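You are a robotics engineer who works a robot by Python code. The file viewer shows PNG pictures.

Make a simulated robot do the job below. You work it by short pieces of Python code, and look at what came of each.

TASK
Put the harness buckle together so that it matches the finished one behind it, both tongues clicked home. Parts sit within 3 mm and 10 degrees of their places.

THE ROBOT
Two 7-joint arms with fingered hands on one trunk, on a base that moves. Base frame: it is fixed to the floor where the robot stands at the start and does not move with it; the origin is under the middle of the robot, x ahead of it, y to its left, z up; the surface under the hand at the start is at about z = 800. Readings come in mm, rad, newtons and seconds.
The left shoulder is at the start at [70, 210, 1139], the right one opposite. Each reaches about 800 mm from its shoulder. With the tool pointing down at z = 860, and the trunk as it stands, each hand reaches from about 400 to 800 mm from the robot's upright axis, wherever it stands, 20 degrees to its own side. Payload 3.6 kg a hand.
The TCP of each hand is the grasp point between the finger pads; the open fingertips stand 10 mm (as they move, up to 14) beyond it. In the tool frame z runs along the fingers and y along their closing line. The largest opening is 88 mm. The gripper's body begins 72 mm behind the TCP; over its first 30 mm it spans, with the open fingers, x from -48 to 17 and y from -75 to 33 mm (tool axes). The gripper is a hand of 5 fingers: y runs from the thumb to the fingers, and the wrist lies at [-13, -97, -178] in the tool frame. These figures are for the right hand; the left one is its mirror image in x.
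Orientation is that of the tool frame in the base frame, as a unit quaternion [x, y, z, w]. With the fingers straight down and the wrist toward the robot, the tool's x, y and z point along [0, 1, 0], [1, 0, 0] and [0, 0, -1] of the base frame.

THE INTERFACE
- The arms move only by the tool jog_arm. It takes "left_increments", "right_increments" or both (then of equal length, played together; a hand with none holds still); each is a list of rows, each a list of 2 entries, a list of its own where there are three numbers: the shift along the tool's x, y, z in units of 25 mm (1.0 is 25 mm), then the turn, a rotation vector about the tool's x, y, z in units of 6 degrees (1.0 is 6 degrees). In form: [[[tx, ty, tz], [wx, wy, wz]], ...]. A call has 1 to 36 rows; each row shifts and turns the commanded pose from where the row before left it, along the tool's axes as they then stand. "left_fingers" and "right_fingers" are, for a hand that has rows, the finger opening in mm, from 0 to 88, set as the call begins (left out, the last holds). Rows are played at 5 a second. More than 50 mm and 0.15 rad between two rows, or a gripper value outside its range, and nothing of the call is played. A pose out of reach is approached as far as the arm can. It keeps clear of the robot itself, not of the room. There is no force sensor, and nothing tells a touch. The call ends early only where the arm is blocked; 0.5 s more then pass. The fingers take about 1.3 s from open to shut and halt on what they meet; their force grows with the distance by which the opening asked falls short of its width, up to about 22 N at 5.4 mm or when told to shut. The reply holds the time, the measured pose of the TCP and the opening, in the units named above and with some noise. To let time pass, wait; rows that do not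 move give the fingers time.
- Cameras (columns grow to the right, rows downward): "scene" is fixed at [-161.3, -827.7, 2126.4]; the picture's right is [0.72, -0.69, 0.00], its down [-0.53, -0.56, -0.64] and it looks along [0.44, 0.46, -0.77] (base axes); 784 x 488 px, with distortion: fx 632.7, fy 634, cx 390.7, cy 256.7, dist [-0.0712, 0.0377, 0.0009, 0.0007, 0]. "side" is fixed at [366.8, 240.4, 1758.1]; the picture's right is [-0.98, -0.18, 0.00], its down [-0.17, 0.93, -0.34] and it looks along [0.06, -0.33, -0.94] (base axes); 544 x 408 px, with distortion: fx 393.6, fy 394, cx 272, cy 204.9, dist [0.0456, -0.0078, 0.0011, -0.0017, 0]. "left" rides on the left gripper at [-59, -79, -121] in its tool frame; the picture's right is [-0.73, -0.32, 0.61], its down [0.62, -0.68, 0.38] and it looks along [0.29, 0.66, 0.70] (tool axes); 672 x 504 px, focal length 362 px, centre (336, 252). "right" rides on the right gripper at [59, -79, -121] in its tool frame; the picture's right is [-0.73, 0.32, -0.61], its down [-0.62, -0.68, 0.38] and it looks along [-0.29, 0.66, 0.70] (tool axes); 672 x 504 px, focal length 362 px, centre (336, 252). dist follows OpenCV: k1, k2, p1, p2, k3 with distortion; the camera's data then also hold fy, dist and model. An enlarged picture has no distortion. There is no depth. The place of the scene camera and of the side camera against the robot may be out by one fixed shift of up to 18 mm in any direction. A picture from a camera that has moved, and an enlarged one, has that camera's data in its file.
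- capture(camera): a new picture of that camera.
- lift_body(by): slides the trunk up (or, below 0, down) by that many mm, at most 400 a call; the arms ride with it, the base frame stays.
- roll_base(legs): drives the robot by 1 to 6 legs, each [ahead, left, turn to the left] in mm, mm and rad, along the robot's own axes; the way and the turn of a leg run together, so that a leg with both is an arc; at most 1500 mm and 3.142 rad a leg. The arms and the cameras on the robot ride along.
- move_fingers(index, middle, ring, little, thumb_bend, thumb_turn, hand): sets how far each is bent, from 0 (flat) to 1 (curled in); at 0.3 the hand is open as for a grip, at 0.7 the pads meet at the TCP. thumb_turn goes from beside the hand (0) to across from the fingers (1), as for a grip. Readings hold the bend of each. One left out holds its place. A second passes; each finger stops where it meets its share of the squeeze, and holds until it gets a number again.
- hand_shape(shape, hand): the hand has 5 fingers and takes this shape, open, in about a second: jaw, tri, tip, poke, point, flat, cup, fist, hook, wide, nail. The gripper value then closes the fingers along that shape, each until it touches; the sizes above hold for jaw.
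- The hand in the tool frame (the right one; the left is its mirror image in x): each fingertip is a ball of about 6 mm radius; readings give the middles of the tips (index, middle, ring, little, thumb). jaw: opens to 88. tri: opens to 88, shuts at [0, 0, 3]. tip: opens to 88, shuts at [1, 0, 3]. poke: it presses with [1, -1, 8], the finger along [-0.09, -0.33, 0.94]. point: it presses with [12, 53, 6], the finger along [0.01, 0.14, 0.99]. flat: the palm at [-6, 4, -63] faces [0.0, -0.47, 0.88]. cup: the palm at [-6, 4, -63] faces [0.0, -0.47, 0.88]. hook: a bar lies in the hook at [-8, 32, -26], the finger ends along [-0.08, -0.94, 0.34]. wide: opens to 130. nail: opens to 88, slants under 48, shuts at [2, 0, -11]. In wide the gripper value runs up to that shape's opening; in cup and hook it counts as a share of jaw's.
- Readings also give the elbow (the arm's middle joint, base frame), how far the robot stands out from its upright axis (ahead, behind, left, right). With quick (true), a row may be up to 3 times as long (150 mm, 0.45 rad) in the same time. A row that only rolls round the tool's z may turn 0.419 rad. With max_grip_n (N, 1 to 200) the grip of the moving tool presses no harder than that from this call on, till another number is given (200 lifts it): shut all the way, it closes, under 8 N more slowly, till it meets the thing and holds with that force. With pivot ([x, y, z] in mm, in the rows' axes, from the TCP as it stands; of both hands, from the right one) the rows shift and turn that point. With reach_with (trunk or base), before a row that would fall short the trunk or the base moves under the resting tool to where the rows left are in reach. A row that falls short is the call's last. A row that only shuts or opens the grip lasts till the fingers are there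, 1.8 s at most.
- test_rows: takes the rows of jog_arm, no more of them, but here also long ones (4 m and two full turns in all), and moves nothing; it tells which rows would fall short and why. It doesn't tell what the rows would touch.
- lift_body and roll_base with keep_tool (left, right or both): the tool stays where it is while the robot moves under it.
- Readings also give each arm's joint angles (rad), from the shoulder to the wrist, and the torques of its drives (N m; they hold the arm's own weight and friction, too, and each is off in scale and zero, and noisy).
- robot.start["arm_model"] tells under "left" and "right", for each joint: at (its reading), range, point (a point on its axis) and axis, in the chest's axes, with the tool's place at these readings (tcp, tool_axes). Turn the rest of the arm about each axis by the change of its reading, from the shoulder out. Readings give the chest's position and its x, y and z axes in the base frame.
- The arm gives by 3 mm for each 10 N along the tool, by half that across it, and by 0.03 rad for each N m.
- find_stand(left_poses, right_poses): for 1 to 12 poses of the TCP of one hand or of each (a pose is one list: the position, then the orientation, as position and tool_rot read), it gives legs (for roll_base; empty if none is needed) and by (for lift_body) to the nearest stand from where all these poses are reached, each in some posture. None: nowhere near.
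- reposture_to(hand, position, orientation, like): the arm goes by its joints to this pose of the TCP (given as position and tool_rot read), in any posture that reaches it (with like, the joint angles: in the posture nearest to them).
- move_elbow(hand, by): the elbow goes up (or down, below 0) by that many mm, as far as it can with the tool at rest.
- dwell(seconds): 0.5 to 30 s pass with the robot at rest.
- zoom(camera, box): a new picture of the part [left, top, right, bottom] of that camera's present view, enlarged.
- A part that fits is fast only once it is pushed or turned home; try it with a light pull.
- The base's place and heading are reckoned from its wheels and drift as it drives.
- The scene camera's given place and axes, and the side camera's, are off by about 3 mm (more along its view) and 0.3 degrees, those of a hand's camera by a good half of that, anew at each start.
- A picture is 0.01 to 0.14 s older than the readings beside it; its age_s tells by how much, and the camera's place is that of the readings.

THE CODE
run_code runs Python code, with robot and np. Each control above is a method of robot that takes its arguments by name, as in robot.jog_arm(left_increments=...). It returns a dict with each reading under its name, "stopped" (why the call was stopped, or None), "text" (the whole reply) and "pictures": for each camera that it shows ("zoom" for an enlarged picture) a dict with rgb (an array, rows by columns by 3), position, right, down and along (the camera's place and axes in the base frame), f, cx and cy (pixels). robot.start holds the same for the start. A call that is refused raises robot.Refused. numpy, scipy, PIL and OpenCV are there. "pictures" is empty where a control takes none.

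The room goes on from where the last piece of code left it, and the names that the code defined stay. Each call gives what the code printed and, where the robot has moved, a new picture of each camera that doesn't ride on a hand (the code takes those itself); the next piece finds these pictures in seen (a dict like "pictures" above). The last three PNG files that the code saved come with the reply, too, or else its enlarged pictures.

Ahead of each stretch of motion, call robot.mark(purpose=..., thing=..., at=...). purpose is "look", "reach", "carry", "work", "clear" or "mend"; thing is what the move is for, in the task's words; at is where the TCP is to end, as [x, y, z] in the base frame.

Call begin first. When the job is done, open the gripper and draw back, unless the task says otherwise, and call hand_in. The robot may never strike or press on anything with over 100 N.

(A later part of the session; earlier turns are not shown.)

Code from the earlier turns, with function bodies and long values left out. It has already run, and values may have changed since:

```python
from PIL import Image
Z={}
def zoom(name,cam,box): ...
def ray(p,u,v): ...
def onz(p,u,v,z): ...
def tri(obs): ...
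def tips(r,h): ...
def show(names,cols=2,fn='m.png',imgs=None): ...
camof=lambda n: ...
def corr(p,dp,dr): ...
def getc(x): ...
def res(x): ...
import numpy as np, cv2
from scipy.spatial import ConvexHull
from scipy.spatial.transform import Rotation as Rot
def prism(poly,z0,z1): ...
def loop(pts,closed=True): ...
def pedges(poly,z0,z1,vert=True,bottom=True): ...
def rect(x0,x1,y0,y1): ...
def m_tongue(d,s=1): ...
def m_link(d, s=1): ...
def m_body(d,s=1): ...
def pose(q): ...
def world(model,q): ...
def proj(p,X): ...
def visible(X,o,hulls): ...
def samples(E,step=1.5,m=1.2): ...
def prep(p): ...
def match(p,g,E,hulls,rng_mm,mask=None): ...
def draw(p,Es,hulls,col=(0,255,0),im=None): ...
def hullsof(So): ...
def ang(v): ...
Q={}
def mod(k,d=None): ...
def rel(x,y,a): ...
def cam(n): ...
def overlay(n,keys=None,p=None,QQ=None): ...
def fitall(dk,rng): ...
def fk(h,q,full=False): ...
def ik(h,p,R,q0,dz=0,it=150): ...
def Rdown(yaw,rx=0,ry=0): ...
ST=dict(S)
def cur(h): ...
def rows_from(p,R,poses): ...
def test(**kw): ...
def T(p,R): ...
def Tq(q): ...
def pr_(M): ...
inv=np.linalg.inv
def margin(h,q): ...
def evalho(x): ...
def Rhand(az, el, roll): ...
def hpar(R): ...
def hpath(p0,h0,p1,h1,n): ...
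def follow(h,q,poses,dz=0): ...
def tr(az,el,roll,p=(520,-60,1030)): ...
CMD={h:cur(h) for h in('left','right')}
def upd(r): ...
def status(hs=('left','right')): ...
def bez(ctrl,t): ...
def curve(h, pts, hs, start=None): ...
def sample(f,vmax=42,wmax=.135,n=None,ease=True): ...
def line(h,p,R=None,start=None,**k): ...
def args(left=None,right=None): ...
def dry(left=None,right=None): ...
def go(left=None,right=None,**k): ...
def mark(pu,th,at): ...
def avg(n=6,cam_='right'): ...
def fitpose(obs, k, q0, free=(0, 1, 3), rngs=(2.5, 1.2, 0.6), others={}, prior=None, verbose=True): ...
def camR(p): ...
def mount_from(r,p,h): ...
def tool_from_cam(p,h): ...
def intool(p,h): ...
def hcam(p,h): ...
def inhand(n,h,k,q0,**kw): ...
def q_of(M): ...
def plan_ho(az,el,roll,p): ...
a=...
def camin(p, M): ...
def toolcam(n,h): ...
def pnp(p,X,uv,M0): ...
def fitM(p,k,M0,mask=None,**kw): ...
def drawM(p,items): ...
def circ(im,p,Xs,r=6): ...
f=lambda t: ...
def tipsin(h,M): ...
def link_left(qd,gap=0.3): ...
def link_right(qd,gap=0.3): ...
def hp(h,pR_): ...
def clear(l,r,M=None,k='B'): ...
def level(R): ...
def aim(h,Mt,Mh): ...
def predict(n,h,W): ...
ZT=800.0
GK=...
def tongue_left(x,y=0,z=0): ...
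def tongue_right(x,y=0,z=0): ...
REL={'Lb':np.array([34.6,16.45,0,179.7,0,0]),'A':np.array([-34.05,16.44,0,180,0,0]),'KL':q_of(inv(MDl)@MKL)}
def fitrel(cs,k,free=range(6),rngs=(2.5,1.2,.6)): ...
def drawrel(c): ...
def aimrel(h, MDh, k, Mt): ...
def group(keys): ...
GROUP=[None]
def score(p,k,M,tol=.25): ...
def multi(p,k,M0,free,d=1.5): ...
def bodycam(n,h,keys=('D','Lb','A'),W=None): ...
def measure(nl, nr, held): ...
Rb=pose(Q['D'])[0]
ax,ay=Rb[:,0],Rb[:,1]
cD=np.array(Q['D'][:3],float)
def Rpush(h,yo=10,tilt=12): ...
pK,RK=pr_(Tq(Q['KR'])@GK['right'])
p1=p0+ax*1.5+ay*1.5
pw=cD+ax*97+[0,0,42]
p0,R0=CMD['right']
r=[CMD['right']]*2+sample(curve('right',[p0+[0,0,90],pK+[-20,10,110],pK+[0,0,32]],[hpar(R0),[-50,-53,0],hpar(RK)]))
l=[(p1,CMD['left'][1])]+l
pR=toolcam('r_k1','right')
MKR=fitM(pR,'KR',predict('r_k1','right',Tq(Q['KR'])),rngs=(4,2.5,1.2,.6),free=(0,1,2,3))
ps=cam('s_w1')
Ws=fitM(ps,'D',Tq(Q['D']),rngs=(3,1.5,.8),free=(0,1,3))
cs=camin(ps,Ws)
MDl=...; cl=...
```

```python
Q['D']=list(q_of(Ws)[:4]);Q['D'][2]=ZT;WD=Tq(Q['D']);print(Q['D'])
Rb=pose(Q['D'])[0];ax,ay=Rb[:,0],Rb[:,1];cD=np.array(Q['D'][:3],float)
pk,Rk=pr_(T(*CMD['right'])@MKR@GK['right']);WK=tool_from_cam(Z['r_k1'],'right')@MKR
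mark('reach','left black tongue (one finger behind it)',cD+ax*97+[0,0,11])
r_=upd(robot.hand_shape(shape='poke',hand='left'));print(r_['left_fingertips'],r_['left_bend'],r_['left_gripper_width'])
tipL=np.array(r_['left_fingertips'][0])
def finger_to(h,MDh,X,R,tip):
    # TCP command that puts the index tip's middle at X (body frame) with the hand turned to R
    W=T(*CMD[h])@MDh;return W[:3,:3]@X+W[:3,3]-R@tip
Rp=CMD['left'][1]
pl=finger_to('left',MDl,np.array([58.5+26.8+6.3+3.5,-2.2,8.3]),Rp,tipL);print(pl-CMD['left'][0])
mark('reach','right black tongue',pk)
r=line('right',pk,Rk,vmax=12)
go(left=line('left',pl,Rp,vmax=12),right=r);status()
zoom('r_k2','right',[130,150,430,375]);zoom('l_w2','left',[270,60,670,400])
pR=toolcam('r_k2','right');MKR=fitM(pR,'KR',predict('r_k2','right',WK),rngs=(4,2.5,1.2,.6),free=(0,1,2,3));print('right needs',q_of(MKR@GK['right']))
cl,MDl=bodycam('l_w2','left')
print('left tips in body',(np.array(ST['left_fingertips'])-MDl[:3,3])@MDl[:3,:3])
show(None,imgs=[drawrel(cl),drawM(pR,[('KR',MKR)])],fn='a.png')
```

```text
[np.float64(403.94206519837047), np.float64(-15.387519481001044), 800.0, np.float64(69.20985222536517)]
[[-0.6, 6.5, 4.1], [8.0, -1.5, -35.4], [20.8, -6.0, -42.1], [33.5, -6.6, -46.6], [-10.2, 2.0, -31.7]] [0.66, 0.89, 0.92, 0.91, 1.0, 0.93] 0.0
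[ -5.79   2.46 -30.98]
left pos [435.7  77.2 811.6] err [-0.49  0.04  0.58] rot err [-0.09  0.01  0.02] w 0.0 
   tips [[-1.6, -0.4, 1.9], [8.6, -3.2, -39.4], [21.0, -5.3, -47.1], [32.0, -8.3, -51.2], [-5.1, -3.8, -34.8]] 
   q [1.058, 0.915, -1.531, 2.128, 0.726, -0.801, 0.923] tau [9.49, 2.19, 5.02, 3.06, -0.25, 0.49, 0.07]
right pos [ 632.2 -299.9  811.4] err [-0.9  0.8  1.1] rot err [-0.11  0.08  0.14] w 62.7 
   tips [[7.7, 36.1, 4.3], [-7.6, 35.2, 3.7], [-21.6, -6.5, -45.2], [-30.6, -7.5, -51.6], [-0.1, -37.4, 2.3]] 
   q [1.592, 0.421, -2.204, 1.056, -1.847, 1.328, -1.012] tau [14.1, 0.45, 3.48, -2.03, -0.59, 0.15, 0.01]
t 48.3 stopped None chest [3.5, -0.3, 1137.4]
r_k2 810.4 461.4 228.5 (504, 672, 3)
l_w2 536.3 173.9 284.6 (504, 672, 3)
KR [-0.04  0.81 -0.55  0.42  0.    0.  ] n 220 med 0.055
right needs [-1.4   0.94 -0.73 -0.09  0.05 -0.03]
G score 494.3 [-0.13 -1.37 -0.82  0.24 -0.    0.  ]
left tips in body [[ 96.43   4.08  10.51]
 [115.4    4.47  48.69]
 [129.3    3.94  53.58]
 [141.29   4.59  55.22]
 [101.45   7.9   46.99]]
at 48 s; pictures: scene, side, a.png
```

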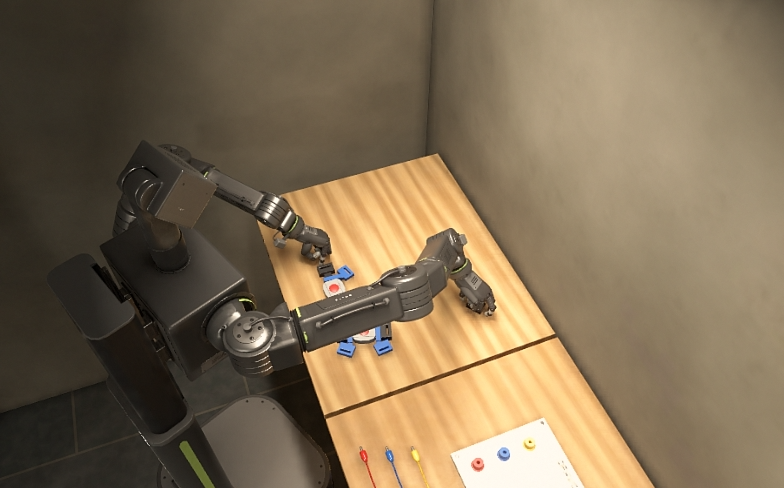

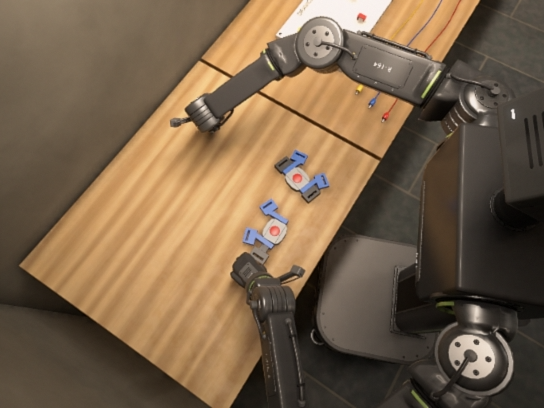

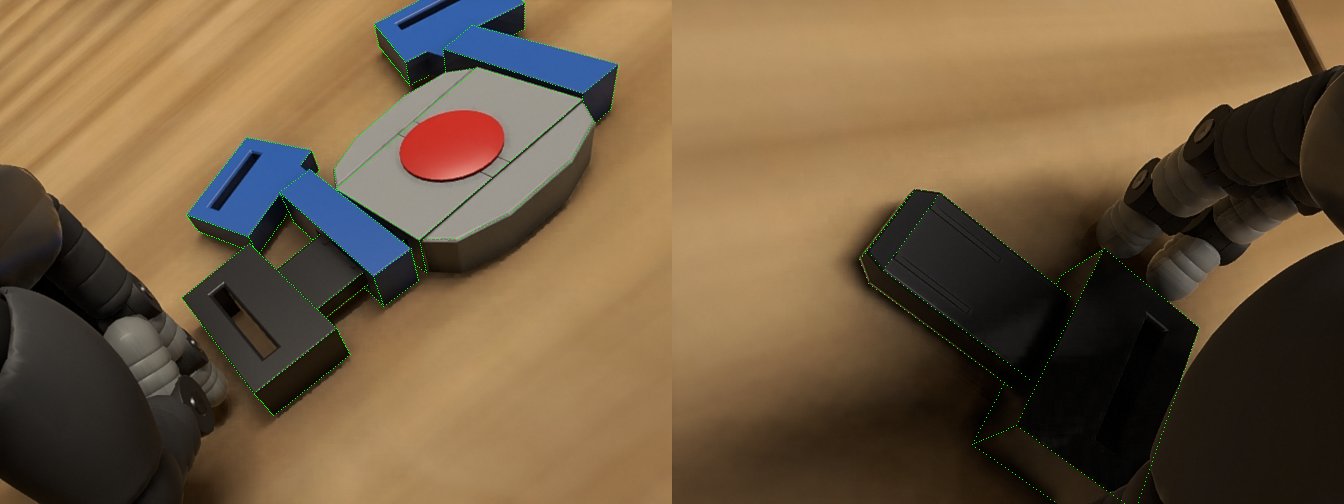

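```python
tipL=np.array([-1.4,-.4,2.1])
pl=finger_to('left',MDl,np.array([58.5+26.8+6.3+1.5,-1.8,8.3]),Rp,tipL);print(pl-CMD['left'][0])
pk,Rk=pr_(T(*CMD['right'])@T([-1.3,.9,-.6],np.eye(3)));WK=tool_from_cam(Z['r_k2'],'right')@MKR
mark('reach','right black tongue',pk)
l=line('left',pl,Rp,n=4)
go(left=l,right=[(pk,Rk)]*len(l),right_fingers=0,max_grip_n=9);status()
zoom('r_k3','right',[130,150,430,375])
pR=toolcam('r_k3','right');MKR=multi(pR,'KR',inv(GK['right'])@T([0,1.5,0],np.eye(3)),range(6));print('right offs',q_of(MKR@GK['right']));print(tipsin('right',MKR))
def bright(im,g=.55):return (255*(im/255.)**g).astype(np.uint8)
Image.fromarray(bright(drawM(pR,[('KR',MKR)]))).save('a.png')
pP,RP=pr_(Tq(Q['D'])@tongue_right(84.5,-.6,3)@inv(MKR));print(pP,hpar(RP))
p0,R0=CMD['right']
r=sample(curve('right',[p0+[0,0,75],[480,-215,880],pP-ax*25+[0,0,55],pP],[hpar(R0),[-45,-53,0],hpar(RP),hpar(RP)]))
print(np.round([p for p,_ in r]));print(clear([CMD['left']],r+[(pP+ax*26,RP)]))
print(follow('right',ST['right_joint angles'],r+[(pP+ax*26,RP)])[3][::2])
dry(right=r+[(pP+ax*13-[0,0,3],RP),(pP+ax*27-[0,0,3],RP)])
```

```text
[ 4.24 -5.32 -1.98]
left pos [440.6  71.2 808.6] err [ 0.18 -0.64 -0.44] rot err [ 0.08 -0.01  0.27] w 0.0 
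   tips [[-1.6, -0.4, 1.9], [8.6, -3.2, -39.4], [21.0, -5.3, -47.1], [32.0, -8.3, -51.2], [-5.1, -3.8, -34.8]] 
   q [1.056, 0.89, -1.529, 2.103, 0.724, -0.803, 0.922] tau [10.16, 2.11, 4.88, 3.15, -0.22, 0.42, 0.06]
right pos [ 631.3 -301.4  811.8] err [-0.73  0.46  0.9 ] rot err [-0.1  -0.04  0.14] w 42.3 
   tips [[8.6, 28.1, 3.8], [-8.3, 23.9, 2.9], [-21.6, -6.5, -45.2], [-30.6, -7.5, -51.6], [-0.2, -30.3, 2.4]] 
   q [1.597, 0.429, -2.206, 1.066, -1.848, 1.328, -1.011] tau [13.82, 0.08, 3.8, -2.36, -0.45, 0.2, -0.07]
t 49.7 stopped None chest [3.4, -0.4, 1137.4]
r_k3 810.4 461.4 228.5 (504, 672, 3)
KR score 179.2 [ 0.06  0.62 -0.2  -1.1  -0.03 -0.31]
right offs [-0.   -2.43  0.28  1.1  -0.03  0.31]
[[ -6.13 -30.35   7.77]
 [-23.1  -26.48   8.76]
 [-16.04  27.87   9.26]]
[ 371.37 -109.72  814.63] [-20.1  -52.8   -0.52]
[[ 627. -299.  831.]
 [ 601. -284.  854.]
 [ 570. -265.  864.]
 [ 538. -245.  869.]
 [ 506. -224.  871.]
 [ 474. -203.  869.]
 [ 443. -181.  865.]
 [ 413. -159.  858.]
 [ 386. -135.  845.]
 [ 372. -117.  828.]
 [ 371. -110.  815.]]
[348. 327. 300. 275. 247. 226. 193. 164. 141. 128. 121.  95.]
[[ 1.63  0.44 -2.2   1.1  -1.84  1.35 -1.03]
 [ 1.81  0.59 -2.24  1.6  -1.95  1.38 -0.92]
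 [ 1.89  0.65 -2.28  1.96 -2.07  1.4  -0.85]
 [ 1.91  0.63 -2.31  2.24 -2.2   1.41 -0.77]
 [ 1.89  0.45 -2.39  2.4  -2.33  1.41 -0.61]
 [ 1.81  0.32 -2.42  2.36 -2.4   1.41 -0.53]]
dry: 13 every row is in reach
at 50 s; pictures: scene, side, a.png
```

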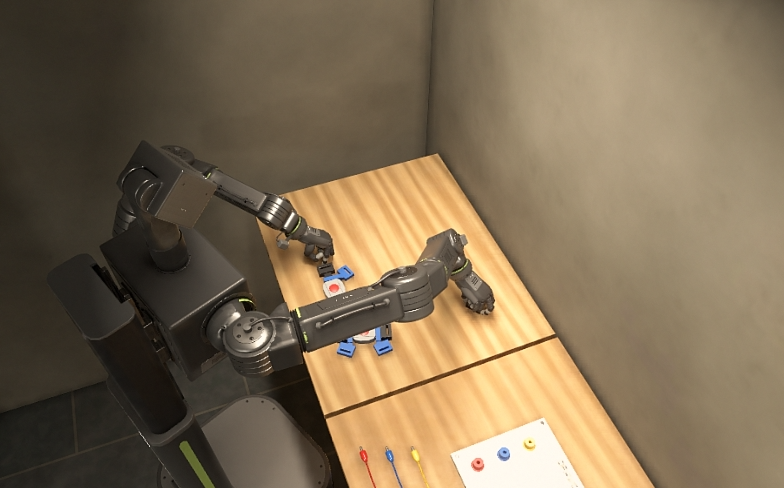

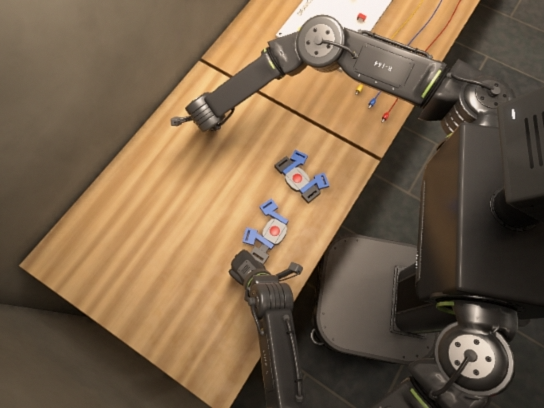

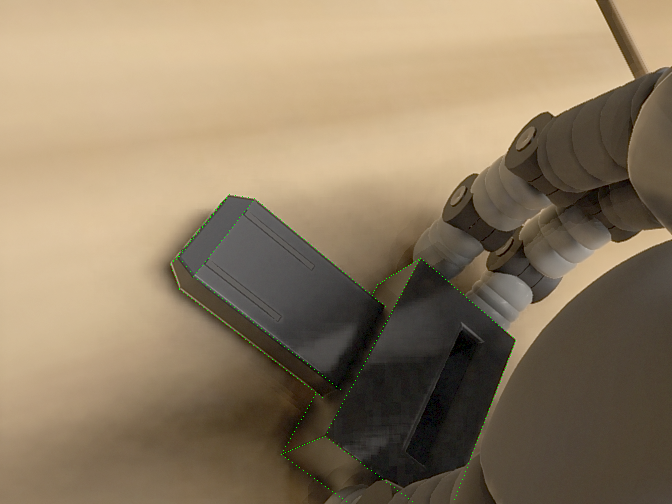

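```python
upd(robot.dwell(seconds=0.5));status(['right'])
zoom('r_k4','right',[130,150,430,375])
pR=toolcam('r_k4','right');MKR=multi(pR,'KR',MKR,range(6));print('right offs',q_of(MKR@GK['right']));print(tipsin('right',MKR))
import matplotlib;matplotlib.use('Agg');import matplotlib.pyplot as plt
fig,a=plt.subplots(figsize=(9,9))
def foot(k,M,c):
    for V_ in mod(k)[0]:
        X=(V_@M[:3,:3].T+M[:3,3]);X=(X-cD)@Rb;h=ConvexHull(X[:,:2]).vertices;a.fill(X[h,0],X[h,1],c,alpha=.5)
for k in('Dr','Kr1','Kr2','Lr1','Lr2'):foot(k,Tq(Q[k]),'r')
foot('D',WD,'gray')
for k,q in REL.items():foot(k,WD@Tq(q),'b')
foot('KR',WD@tongue_right(80.5,-.6),'k')
for X in tipsin('right',MKR):a.add_patch(plt.Circle((X[0]-80.5,X[1]-.6),6.6,color='g'))
a.add_patch(plt.Circle((-96,38),8,color='g',alpha=.3))
a.set_aspect(1);a.grid();a.set_xlim(-160,100);a.set_ylim(-90,90);fig.savefig('a.png',bbox_inches='tight')
```

```text
right pos [ 631.3 -301.4  811.8] err [-0.73  0.46  0.9 ] rot err [-0.1  -0.04  0.14] w 38.9 
   tips [[7.6, 22.2, 4.0], [-8.3, 23.9, 2.9], [-21.6, -6.5, -45.2], [-30.6, -7.5, -51.6], [0.4, -31.0, 3.2]] 
   q [1.597, 0.429, -2.206, 1.066, -1.848, 1.328, -1.011] tau [14.35, 0.63, 3.61, -2.13, -0.45, 0.21, -0.04]
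t 50.2 stopped None chest [3.4, -0.5, 1137.4]
r_k4 810.4 461.4 228.5 (504, 672, 3)
KR score 177.0 [-0.14  1.39  0.07  1.09 -0.01  0.18]
right offs [-0.08 -3.53  0.16  0.01 -0.05  0.13]
[[ -7.62 -25.73   7.48]
 [-23.52 -27.43   8.61]
 [-14.83  27.47   8.34]]
Traceback (most recent call last):
  File "code47", line 4, in <module>
    import matplotlib;matplotlib.use('Agg');import matplotlib.pyplot as plt
    ^^^^^^^^^^^^^^^^^
ModuleNotFoundError: No module named 'matplotlib'
at 50 s; pictures: scene, side, 141_zoom.png
```

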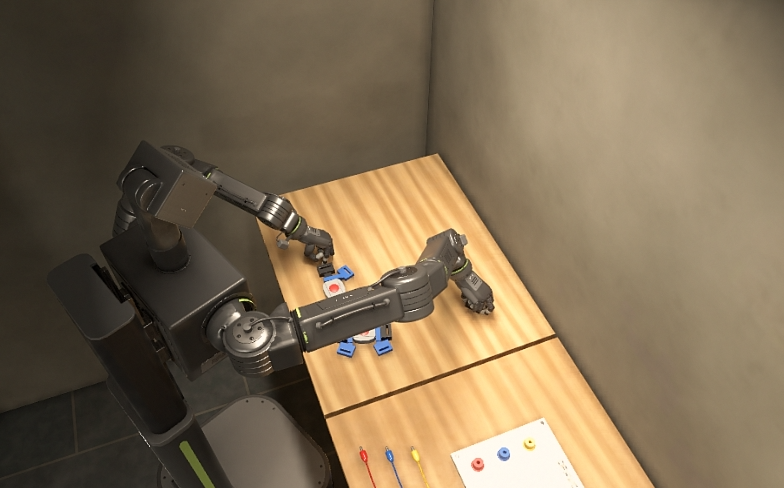

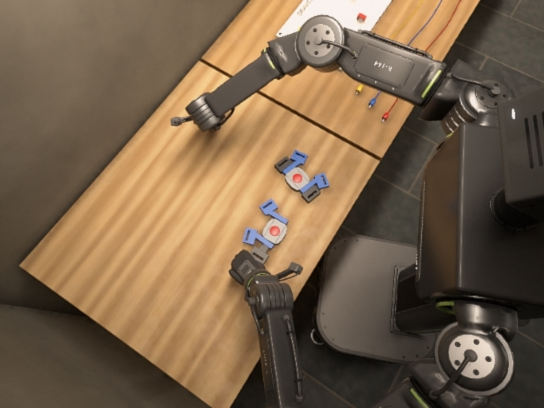

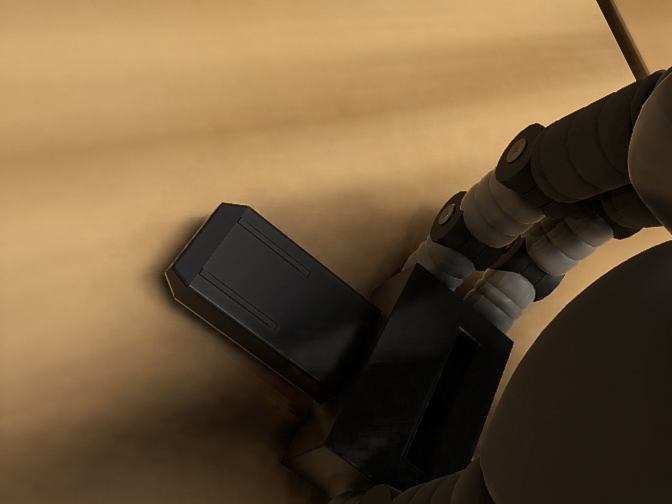

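```python
im=np.full((720,1040,3),255,np.uint8);px=lambda X:np.round(np.c_[(X[:,0]+160)*4,(90-X[:,1])*4]).astype(np.int32)
def foot(k,M,c):
    for V_ in mod(k)[0]:
        X=(V_@M[:3,:3].T+M[:3,3]);X=(X-cD)@Rb;h=ConvexHull(X[:,:2]).vertices;cv2.polylines(im,[px(X[h])],True,c,1,cv2.LINE_AA)
for k in('Dr','Kr1','Kr2','Lr1','Lr2'):foot(k,Tq(Q[k]),(220,0,0))
foot('D',WD,(90,90,90))
for k,q in REL.items():foot(k,WD@Tq(q),(0,0,220))
foot('KR',WD@tongue_right(80.5,-.6),(0,0,0))
for X in tipsin('right',MKR):cv2.circle(im,tuple(map(int,px(np.array([[X[0]-80.5,X[1]-.6]]))[0])),26,(0,150,0),1)
cv2.circle(im,tuple(map(int,px(np.array([[-95.5,40]]))[0])),34,(0,200,200),1)
Image.fromarray(im).save('a.png')
pP,RP=pr_(WD@tongue_right(80.5,-.6,0)@inv(MKR));hov=pP+[0,0,23]
p0,R0=CMD['right']
r=sample(curve('right',[p0+[0,0,75],[480,-215,885],hov+[5,-15,45],hov],[hpar(R0),[-45,-53,0],hpar(RP),hpar(RP)]))
print(np.round([p for p,_ in r]))
dry(right=r+[(pP,RP),(pP+ax*24,RP)])
```

```text
[[ 626. -299.  833.]
 [ 598. -281.  857.]
 [ 564. -259.  868.]
 [ 530. -236.  874.]
 [ 496. -212.  876.]
 [ 462. -187.  875.]
 [ 430. -161.  871.]
 [ 399. -134.  862.]
 [ 379. -114.  848.]
 [ 374. -106.  835.]]
dry: 12 every row is in reach
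at 50 s; pictures: scene, side, a.png
```

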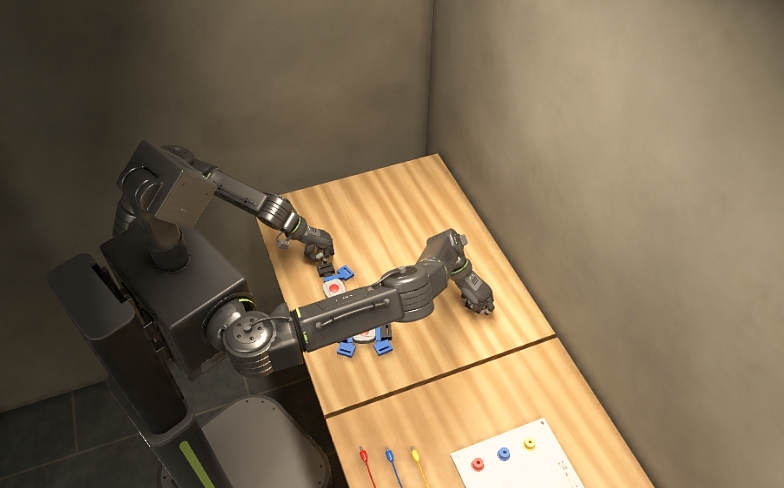

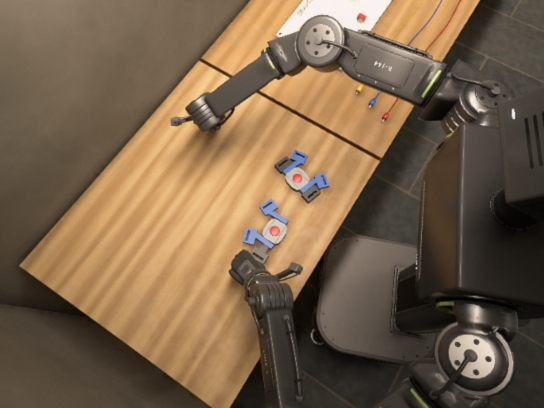

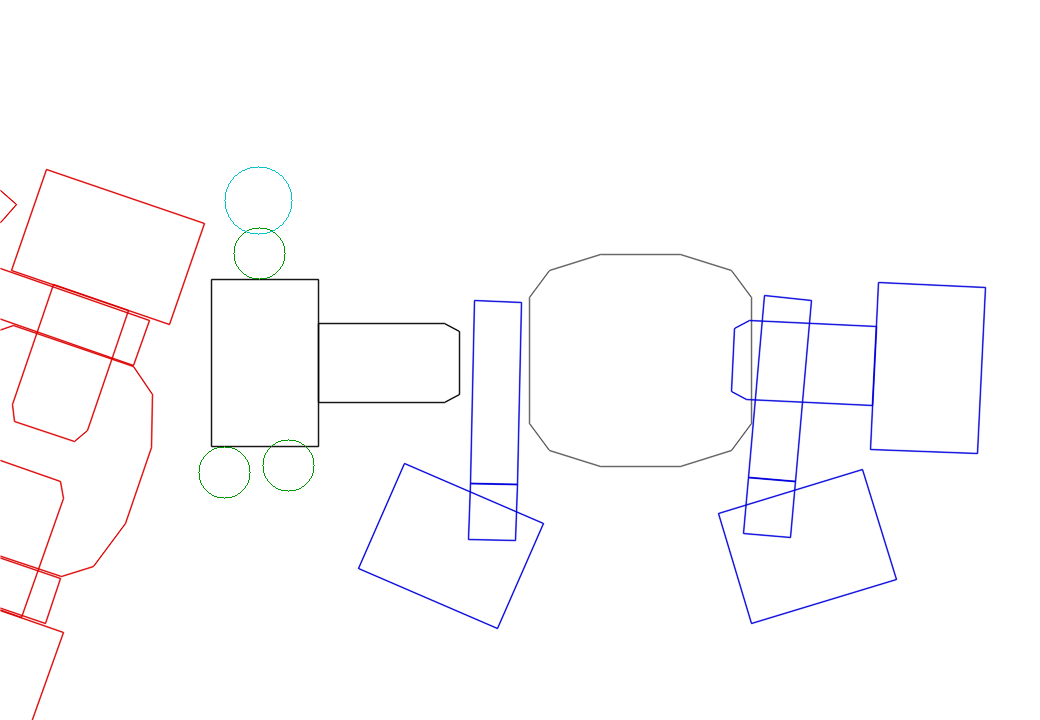

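```python
mark('carry','right black tongue to the right link\'s slot',pP)
go(right=r);status()
zoom('r_j1','right',[0,70,420,400]);zoom('l_j1','left',[270,0,670,400])
MKR=multi(toolcam('r_j1','right'),'KR',MKR,range(6))
cr,MDr=bodycam('r_j1','right');cl,MDl=bodycam('l_j1','left')
REL['KR']=q_of(inv(MDr)@MKR);print(REL['KR'])
for k in('KL','Lb','A'):fitrel([cl,cr],k,(0,1,3),rngs=(1.5,.7))
print('left tips in body',(np.array(ST['left_fingertips'][0])-MDl[:3,3])@MDl[:3,:3])
show(None,imgs=[drawrel(cl),drawrel(cr)],fn='a.png')
```

```text
left pos [440.8  71.2 808.9] err [ 0.38 -0.64 -0.14] rot err [ 0.08 -0.01  0.27] w 0.0 
   tips [[-1.6, -0.4, 1.9], [8.6, -3.2, -39.4], [21.0, -5.3, -47.1], [32.0, -8.3, -51.2], [-5.1, -3.8, -34.8]] 
   q [1.051, 0.885, -1.531, 2.094, 0.719, -0.798, 0.922] tau [9.6, 2.93, 5.17, 2.88, -0.24, 0.52, 0.1]
right pos [ 373.  -107.1  835.8] err [-0.83 -0.76  1.28] rot err [-0.06 -0.07 -0.09] w 35.0 
   tips [[6.4, 21.9, 3.8], [-6.6, 22.1, 3.5], [-20.9, -4.0, -54.4], [-31.4, -3.7, -59.2], [0.8, -28.5, 3.0]] 
   q [1.963, 0.206, -2.477, 2.402, -2.304, 1.319, -0.41] tau [9.57, 1.07, 3.02, -0.07, -0.26, 0.36, -0.07]
t 52.7 stopped None chest [3.7, 0.5, 1141.5]
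r_j1 552.5 513.2 278.0 (504, 672, 3)
l_j1 455.8 248.6 317.5 (504, 672, 3)
KR score 181.8 [ 0.39 -0.66  0.34  0.15  0.27 -0.78]
G score 471.7 [ 1.15  0.61 -0.46 -0.14  0.    0.  ]
G score 531.0 [-0.54 -1.32 -0.75  0.19  0.    0.  ]
[-82.43   0.48  25.61   0.12   0.36  -0.67]
KL [ 58.41  -1.31   0.   177.43   0.     0.  ] n 166 med 0.087
Lb [ 36.93  15.6    0.   174.88   0.     0.  ] n 372 med 0.082
A [-35.56  14.76   0.   178.58   0.     0.  ] n 426 med 0.069
left tips in body [93.26 -2.53  7.37]
at 53 s; pictures: scene, side, a.png
```

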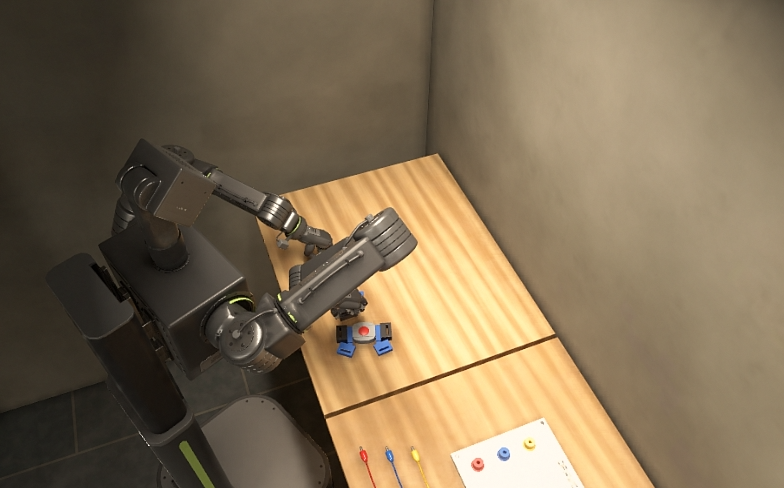

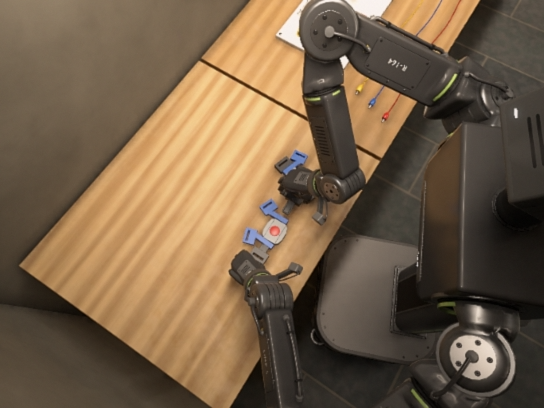

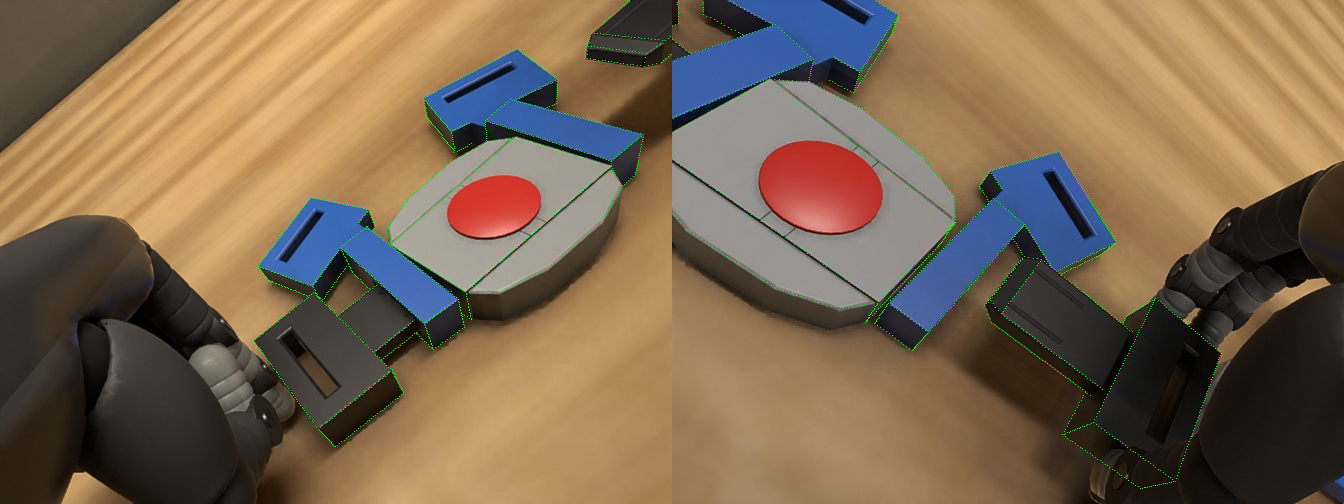

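```python
pg,Rg=aimrel('right',MDr,'KR',tongue_right(80.3,-.7,0.1))
p0,R0=CMD['right'];d=pg-p0;print(d)
r=[(p0+d*[a,a,b],Rg) for a,b in((.6,.2),(1,.55),(1,.82),(1,.95),(1,1))]
mark('carry','right black tongue to the right link\'s slot',pg)
go(right=r);status(['right'])
zoom('r_j2','right',[0,40,420,400]);zoom('l_j2','left',[420,0,672,190])
MKR=multi(toolcam('r_j2','right'),'KR',MKR,range(6))
cr,MDr=bodycam('r_j2','right');cl,MDl=bodycam('l_j2','left')
REL['KR']=q_of(inv(MDr)@MKR);print(REL['KR'])
fitrel([cl,cr],'KR',rngs=(1.2,.6));fitrel([cl,cr],'A',(0,1,3),rngs=(1.5,.7))
show(None,imgs=[drawrel(cl),drawrel(cr)],fn='a.png')
```

```text
[  1.86   1.76 -25.31]
right pos [ 375.1 -103.1  811.4] err [-0.59  1.48  2.19] rot err [-0.13  0.02  0.12] w 35.0 
   tips [[6.4, 21.9, 3.8], [-6.6, 22.1, 3.5], [-20.9, -4.0, -54.4], [-31.4, -3.7, -59.2], [0.8, -28.5, 3.0]] 
   q [1.885, 0.171, -2.503, 2.337, -2.347, 1.33, -0.394] tau [8.74, 1.47, 1.14, 0.03, 0.03, 0.25, -0.14]
t 53.9 stopped None chest [3.2, 0.5, 1141.6]
r_j2 506.5 470.4 296.8 (504, 672, 3)
l_j2 959.6 -219.3 668.5 (504, 672, 3)
KR score 189.7 [ 0.08  0.16  0.5   0.01  0.05 -0.44]
G score 453.7 [ 0.92  0.    0.25 -0.02  0.    0.  ]
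G score 319.1 [-0.16 -0.68 -0.49  0.19 -0.    0.  ]
[-78.94  -0.91   0.04   0.11   0.03  -0.44]
KR [-79.03  -0.88   0.1   -0.25  -0.02   0.08] n 310 med 0.088
A [-35.52  14.74   0.   178.56   0.     0.  ] n 442 med 0.041
at 54 s; pictures: scene, side, a.png
```

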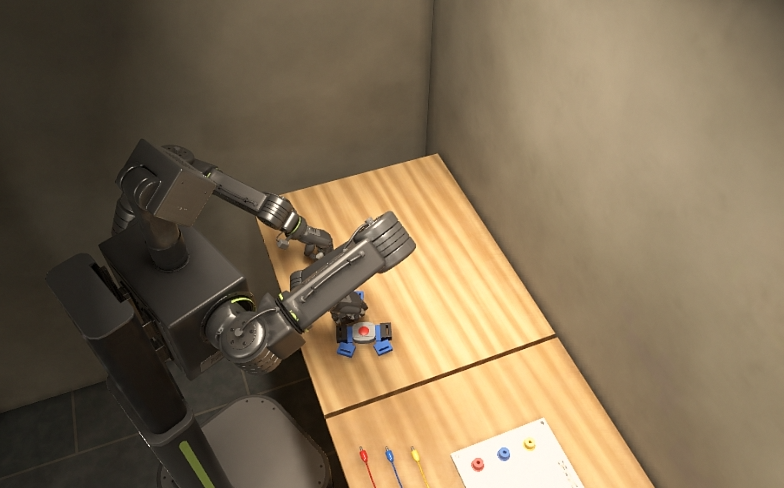

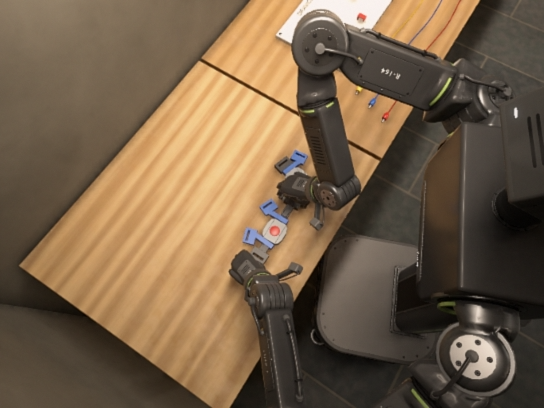

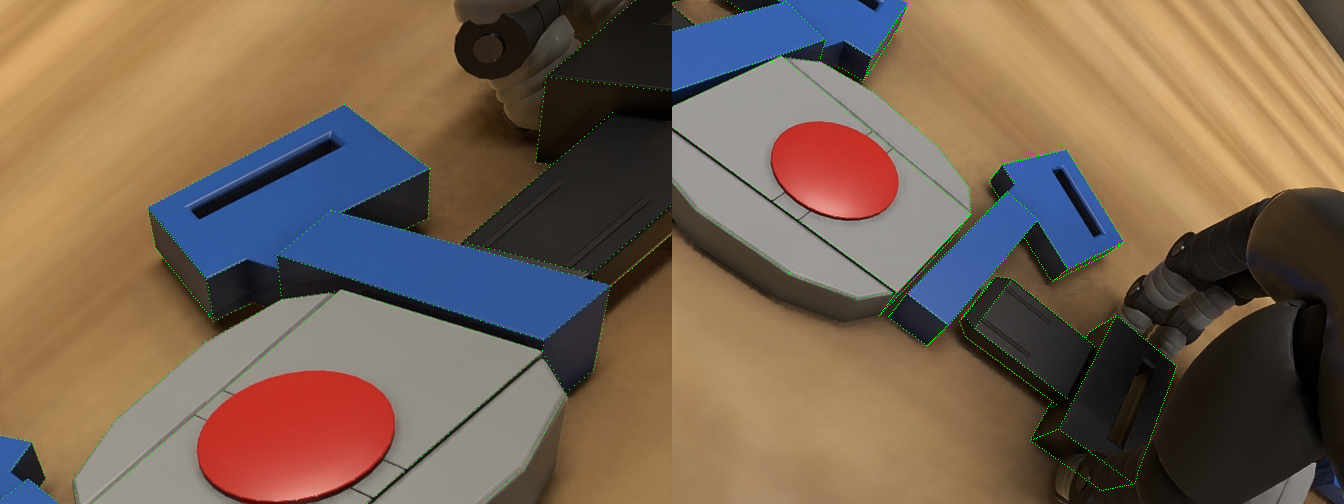

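```python
pg,Rg=aimrel('right',MDr,'KR',tongue_right(58.3,-.4,0.1))
r=line('right',pg,Rg,vmax=3.6);print(len(r),pg-CMD['right'][0])
mark('work','right black tongue through the link into the body',pg)
if dry(right=r):go(right=r);status()
zoom('r_j3','right',[0,40,420,400]);zoom('l_j3','left',[270,0,672,400])
MKR=fitM(toolcam('r_j3','right'),'KR',MKR,rngs=(1.5,.6))
def survey(nl,nr,keys,held=None,its=2,rngs=(3,1.5,.7)):
    global WD,cl,cr,MDl,MDr
    cl,MDl=bodycam(nl,'left',keys=('D',));cr,MDr=bodycam(nr,'right',keys=('D',))
    if held:REL[held[0]]=q_of(inv(MDr)@held[1])
    for i in range(its):
        for k in keys:fitrel([cl,cr],k,(0,1,3),rngs=rngs if i==0 else rngs[1:])
        if i<its-1:
            GROUP[0]=group(['D']+list(keys))
            MDl=fitM(toolcam(nl,'left'),'G',MDl,free=(0,1,2,3),rngs=(1.2,.6),verbose=False);cl=camin(toolcam(nl,'left'),MDl)
            MDr=fitM(toolcam(nr,'right'),'G',MDr,free=(0,1,2,3),rngs=(1.2,.6),verbose=False);cr=camin(toolcam(nr,'right'),MDr)
    WD=tool_from_cam(Z[nr],'right')@MDr;print('body',q_of(WD))
    WD=Tq([*q_of(WD)[:2],ZT,q_of(WD)[3]])
    for h,M in(('left',MDl),('right',MDr)):print(h,'index in body',(np.array(ST[h+'_fingertips'][0])-M[:3,3])@M[:3,:3])
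    show(None,imgs=[drawrel(cl),drawrel(cr)],fn='a.png')
survey('l_j3','r_j3',('A','Lb','KL','KR'),held=('KR',MKR))
```

```text
8 [ 7.   19.52  0.02]
dry: 8 every row is in reach
left pos [439.8  72.3 810.2] err [-0.62  0.46  1.16] rot err [ 0.08 -0.01  0.27] w 0.0 
   tips [[-1.6, -0.4, 1.9], [8.6, -3.2, -39.4], [21.0, -5.3, -47.1], [32.0, -8.3, -51.2], [-5.1, -3.8, -34.8]] 
   q [1.051, 0.885, -1.531, 2.094, 0.719, -0.798, 0.922] tau [10.05, 3.03, 5.61, 2.9, -0.24, 0.48, 0.01]
right pos [382.6 -85.8 810.9] err [-0.09 -0.74  1.67] rot err [-0.18  0.2  -0.13] w 35.0 
   tips [[8.3, 21.4, 4.7], [-8.0, 21.0, 3.2], [-20.9, -4.0, -54.4], [-31.4, -3.7, -59.2], [1.4, -28.0, 2.6]] 
   q [1.874, 0.133, -2.461, 2.281, -2.293, 1.323, -0.424] tau [9.39, 0.53, 2.98, -0.51, -0.18, 0.2, -0.01]
t 55.9 stopped None chest [3.2, 0.3, 1141.5]
r_j3 506.5 470.4 296.8 (504, 672, 3)
l_j3 455.8 248.6 317.5 (504, 672, 3)
KR [-0.65 -1.04 -1.32 -0.72 -1.17  0.21] n 182 med 0.071
G score 157.5 [ 0.71 -0.86  0.26  1.95 -0.    0.  ]
G score 174.2 [ 1.4  -0.56  0.31  1.04  0.    0.  ]
A [-33.85  15.48   0.   176.96   0.     0.  ] n 419 med 0.208
Lb [ 37.92  15.31   0.   172.75   0.     0.  ] n 437 med 0.144
KL [ 57.56  -2.76   0.   175.47   0.     0.  ] n 189 med 0.164
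KR [-59.9   -1.25  -1.72  -1.92  -1.04  -0.28] n 218 med 0.095
A [-33.93  15.44   0.   177.04   0.     0.  ] n 427 med 0.112
Lb [ 37.96  15.19   0.   172.65   0.     0.  ] n 438 med 0.091
KL [ 57.79  -2.68   0.   175.65   0.     0.  ] n 199 med 0.133
KR [-59.97  -1.21  -1.72  -2.02  -1.04  -0.28] n 228 med 0.075
body [405.   -14.25 800.3   70.33   0.     0.  ]
left index in body [92.08 -5.26  6.72]
right index in body [-67.16 -24.4    5.74]
at 56 s; pictures: scene, side, a.png
```

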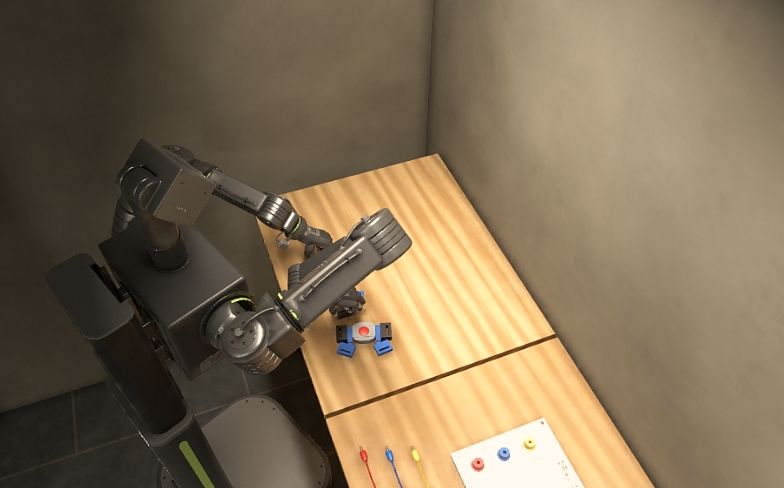

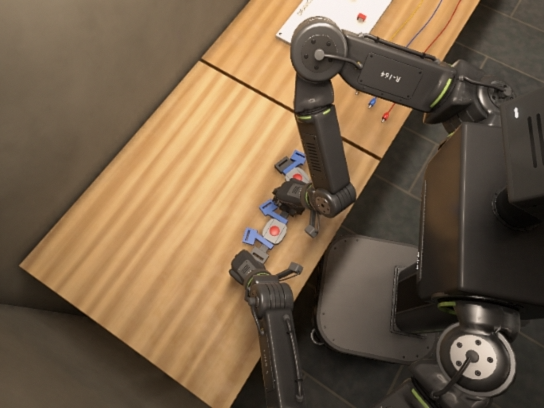

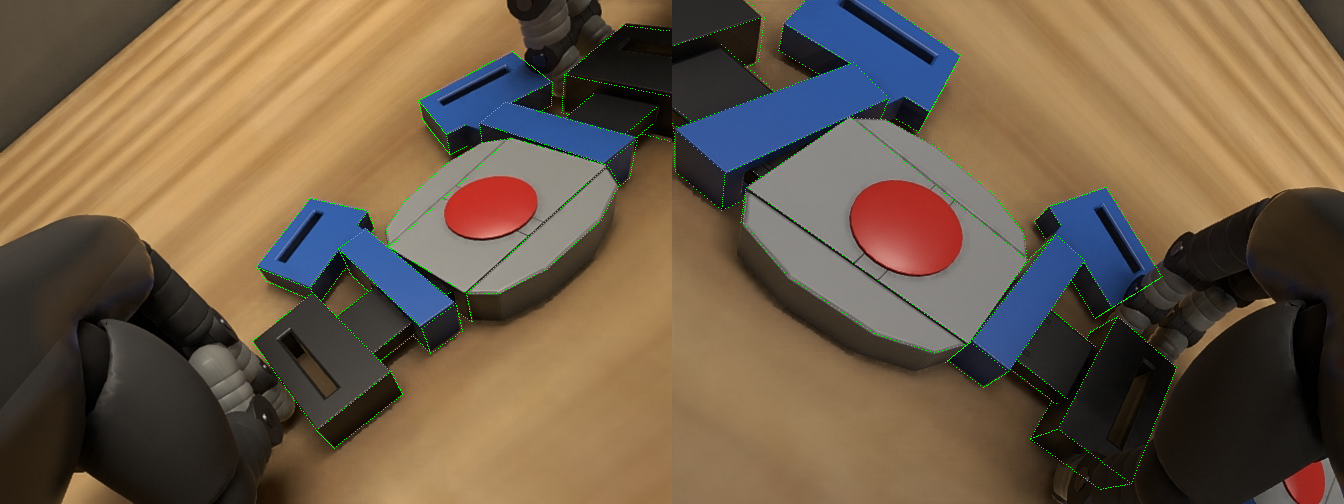

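```python
zoom('r_j4','right',[150,190,350,340]);zoom('l_j4','left',[530,60,672,190]);zoom('r_j5','right',[0,90,150,205]);zoom('s_j4','side',[235,195,305,255])
show(None,imgs=[bright(Z[n]['rgb'],.7) for n in('r_j4','l_j4','r_j5','s_j4')],fn='a.png')
MKR2=multi(toolcam('r_j3','right'),'KR',MKR,range(6))
print(q_of(tool_from_cam(Z['r_j3'],'right')@MKR2))
for n,h,M in(('l_j3','left',MDl),('r_j3','right',MDr)):
    M2=multi(toolcam(n,h),'D',M,range(6));print(q_of(tool_from_cam(Z[n],h)@M2))
    M3=multi(toolcam(n,h),'A',M@Tq(REL['A']),range(6));print(q_of(tool_from_cam(Z[n],h)@M3))
```

```text
r_j4 1215.5 625.0 208.3 (504, 672, 3)
l_j4 1402.5 -630.6 744.4 (504, 672, 3)
r_j5 1585.5 1472.6 710.0 (504, 672, 3)
s_j4 2691.4 285.5 67.7 (410, 544, 3)
KR score 138.7 [ 0.11  0.21  0.25 -0.04  0.18 -0.02]
[385.79 -70.94 798.84  68.44  -0.85  -0.3 ]
D score 166.9 [-0.64 -0.72 -0.84 -0.26 -0.6   0.88]
[405.43 -16.16 799.19  70.76  -0.6    0.88]
A score 177.5 [ 0.26  0.52 -0.05 -0.32 -0.65 -0.05]
[ 379.71  -42.81  799.98 -112.26   -0.65   -0.05]
D score 175.3 [ 0.01 -0.03 -0.04  0.02 -0.06 -0.26]
[405.03 -14.25 800.25  70.36  -0.06  -0.26]
A score 198.9 [-0.06  0.44 -0.16 -0.03 -0.38  0.43]
[ 379.47  -41.11  800.13 -112.65   -0.38    0.43]
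at 56 s; pictures: a.png
```

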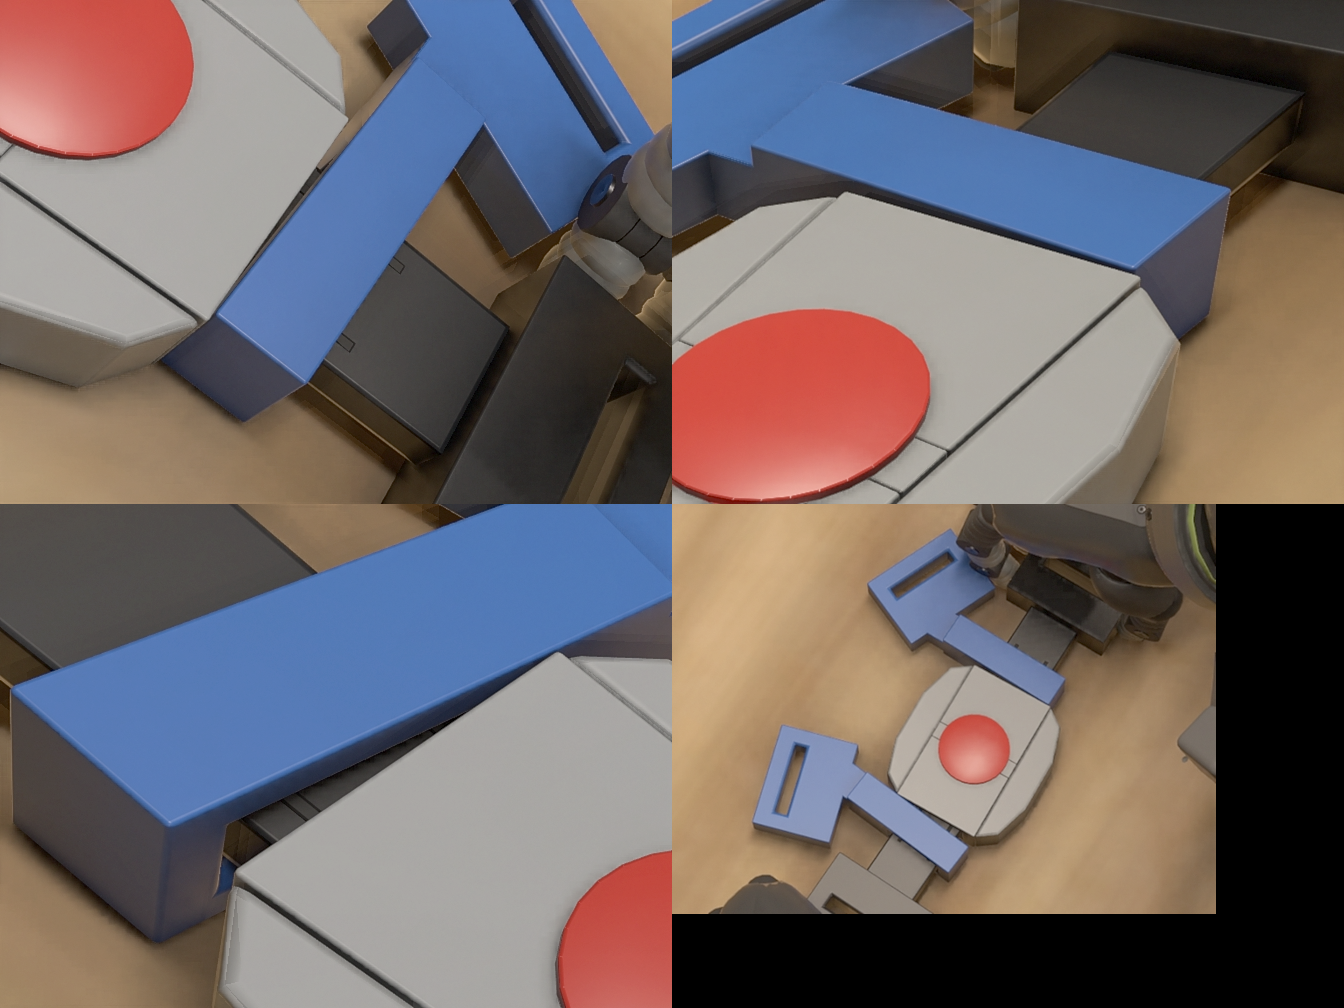

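```python
REL['KR']=np.array([-59.2,.3,0,-2,0,0]);fitrel([cl,cr],'KR',(0,1,3),rngs=(1.5,.7))
Wl=T(*CMD['left'])@MDl
pl=CMD['left'][0]+Wl[:3,:3]@np.array([-10,1.0,.6])
l=line('left',pl,vmax=2.6);print(len(l))
mark('work','left black tongue into the body',pl)
go(left=l);status()
zoom('r_j6','right',[0,40,420,400]);zoom('l_j6','left',[270,0,672,400])
REL['KL']=np.array([50,-1,0,178.5,0,0])
survey('l_j6','r_j6',('A','Lb','KL','KR'),rngs=(4,2,1,.6))
```

```text
KR [-59.08   0.13   0.    -2.29   0.     0.  ] n 243 med 0.105
6
left pos [437.1  63.4 810.8] err [0.89 0.68 1.19] rot err [ 0.08 -0.01  0.27] w 0.0 
   tips [[-1.6, -0.4, 1.9], [8.6, -3.2, -39.4], [21.0, -5.3, -47.1], [32.0, -8.3, -51.2], [-5.1, -3.8, -34.8]] 
   q [1.042, 0.866, -1.525, 2.107, 0.695, -0.822, 0.948] tau [9.73, 2.16, 5.07, 3.22, -0.26, 0.47, -0.01]
right pos [382.7 -85.7 810.9] err [ 0.01 -0.64  1.67] rot err [-0.18  0.2  -0.29] w 35.2 
   tips [[8.3, 21.4, 4.7], [-8.0, 21.0, 3.2], [-20.9, -4.0, -54.4], [-31.4, -3.7, -59.2], [-0.6, -28.3, 3.4]] 
   q [1.874, 0.133, -2.459, 2.281, -2.293, 1.325, -0.422] tau [9.4, 1.13, 2.5, -0.09, -0.05, 0.31, -0.11]
t 57.6 stopped None chest [3.4, 0.4, 1141.5]
r_j6 506.5 470.4 296.8 (504, 672, 3)
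l_j6 455.8 248.6 317.5 (504, 672, 3)
G score 161.1 [-0.03 -1.57  1.84  1.24  0.    0.  ]
G score 173.1 [-0.25 -0.12  0.35  0.38 -0.    0.  ]
A [-33.84  15.75   0.   176.91   0.     0.  ] n 426 med 0.164
Lb [ 37.99  15.03   0.   172.6    0.     0.  ] n 430 med 0.117
KL [ 49.25  -2.44   0.   176.12   0.     0.  ] n 184 med 0.121
KR [-58.71   0.62   0.    -2.57   0.     0.  ] n 261 med 0.131
A [-33.93  15.65   0.   177.03   0.     0.  ] n 434 med 0.14
Lb [ 38.03  14.92   0.   172.5    0.     0.  ] n 430 med 0.086
KL [ 49.3   -2.12   0.   176.17   0.     0.  ] n 188 med 0.093
KR [-58.78   0.66   0.    -2.71   0.     0.  ] n 257 med 0.075
body [405.08 -14.51 800.3   70.8    0.     0.  ]
left index in body [83.26 -4.06  7.71]
right index in body [-67.08 -23.75   5.77]
at 58 s; pictures: scene, side, a.png
```

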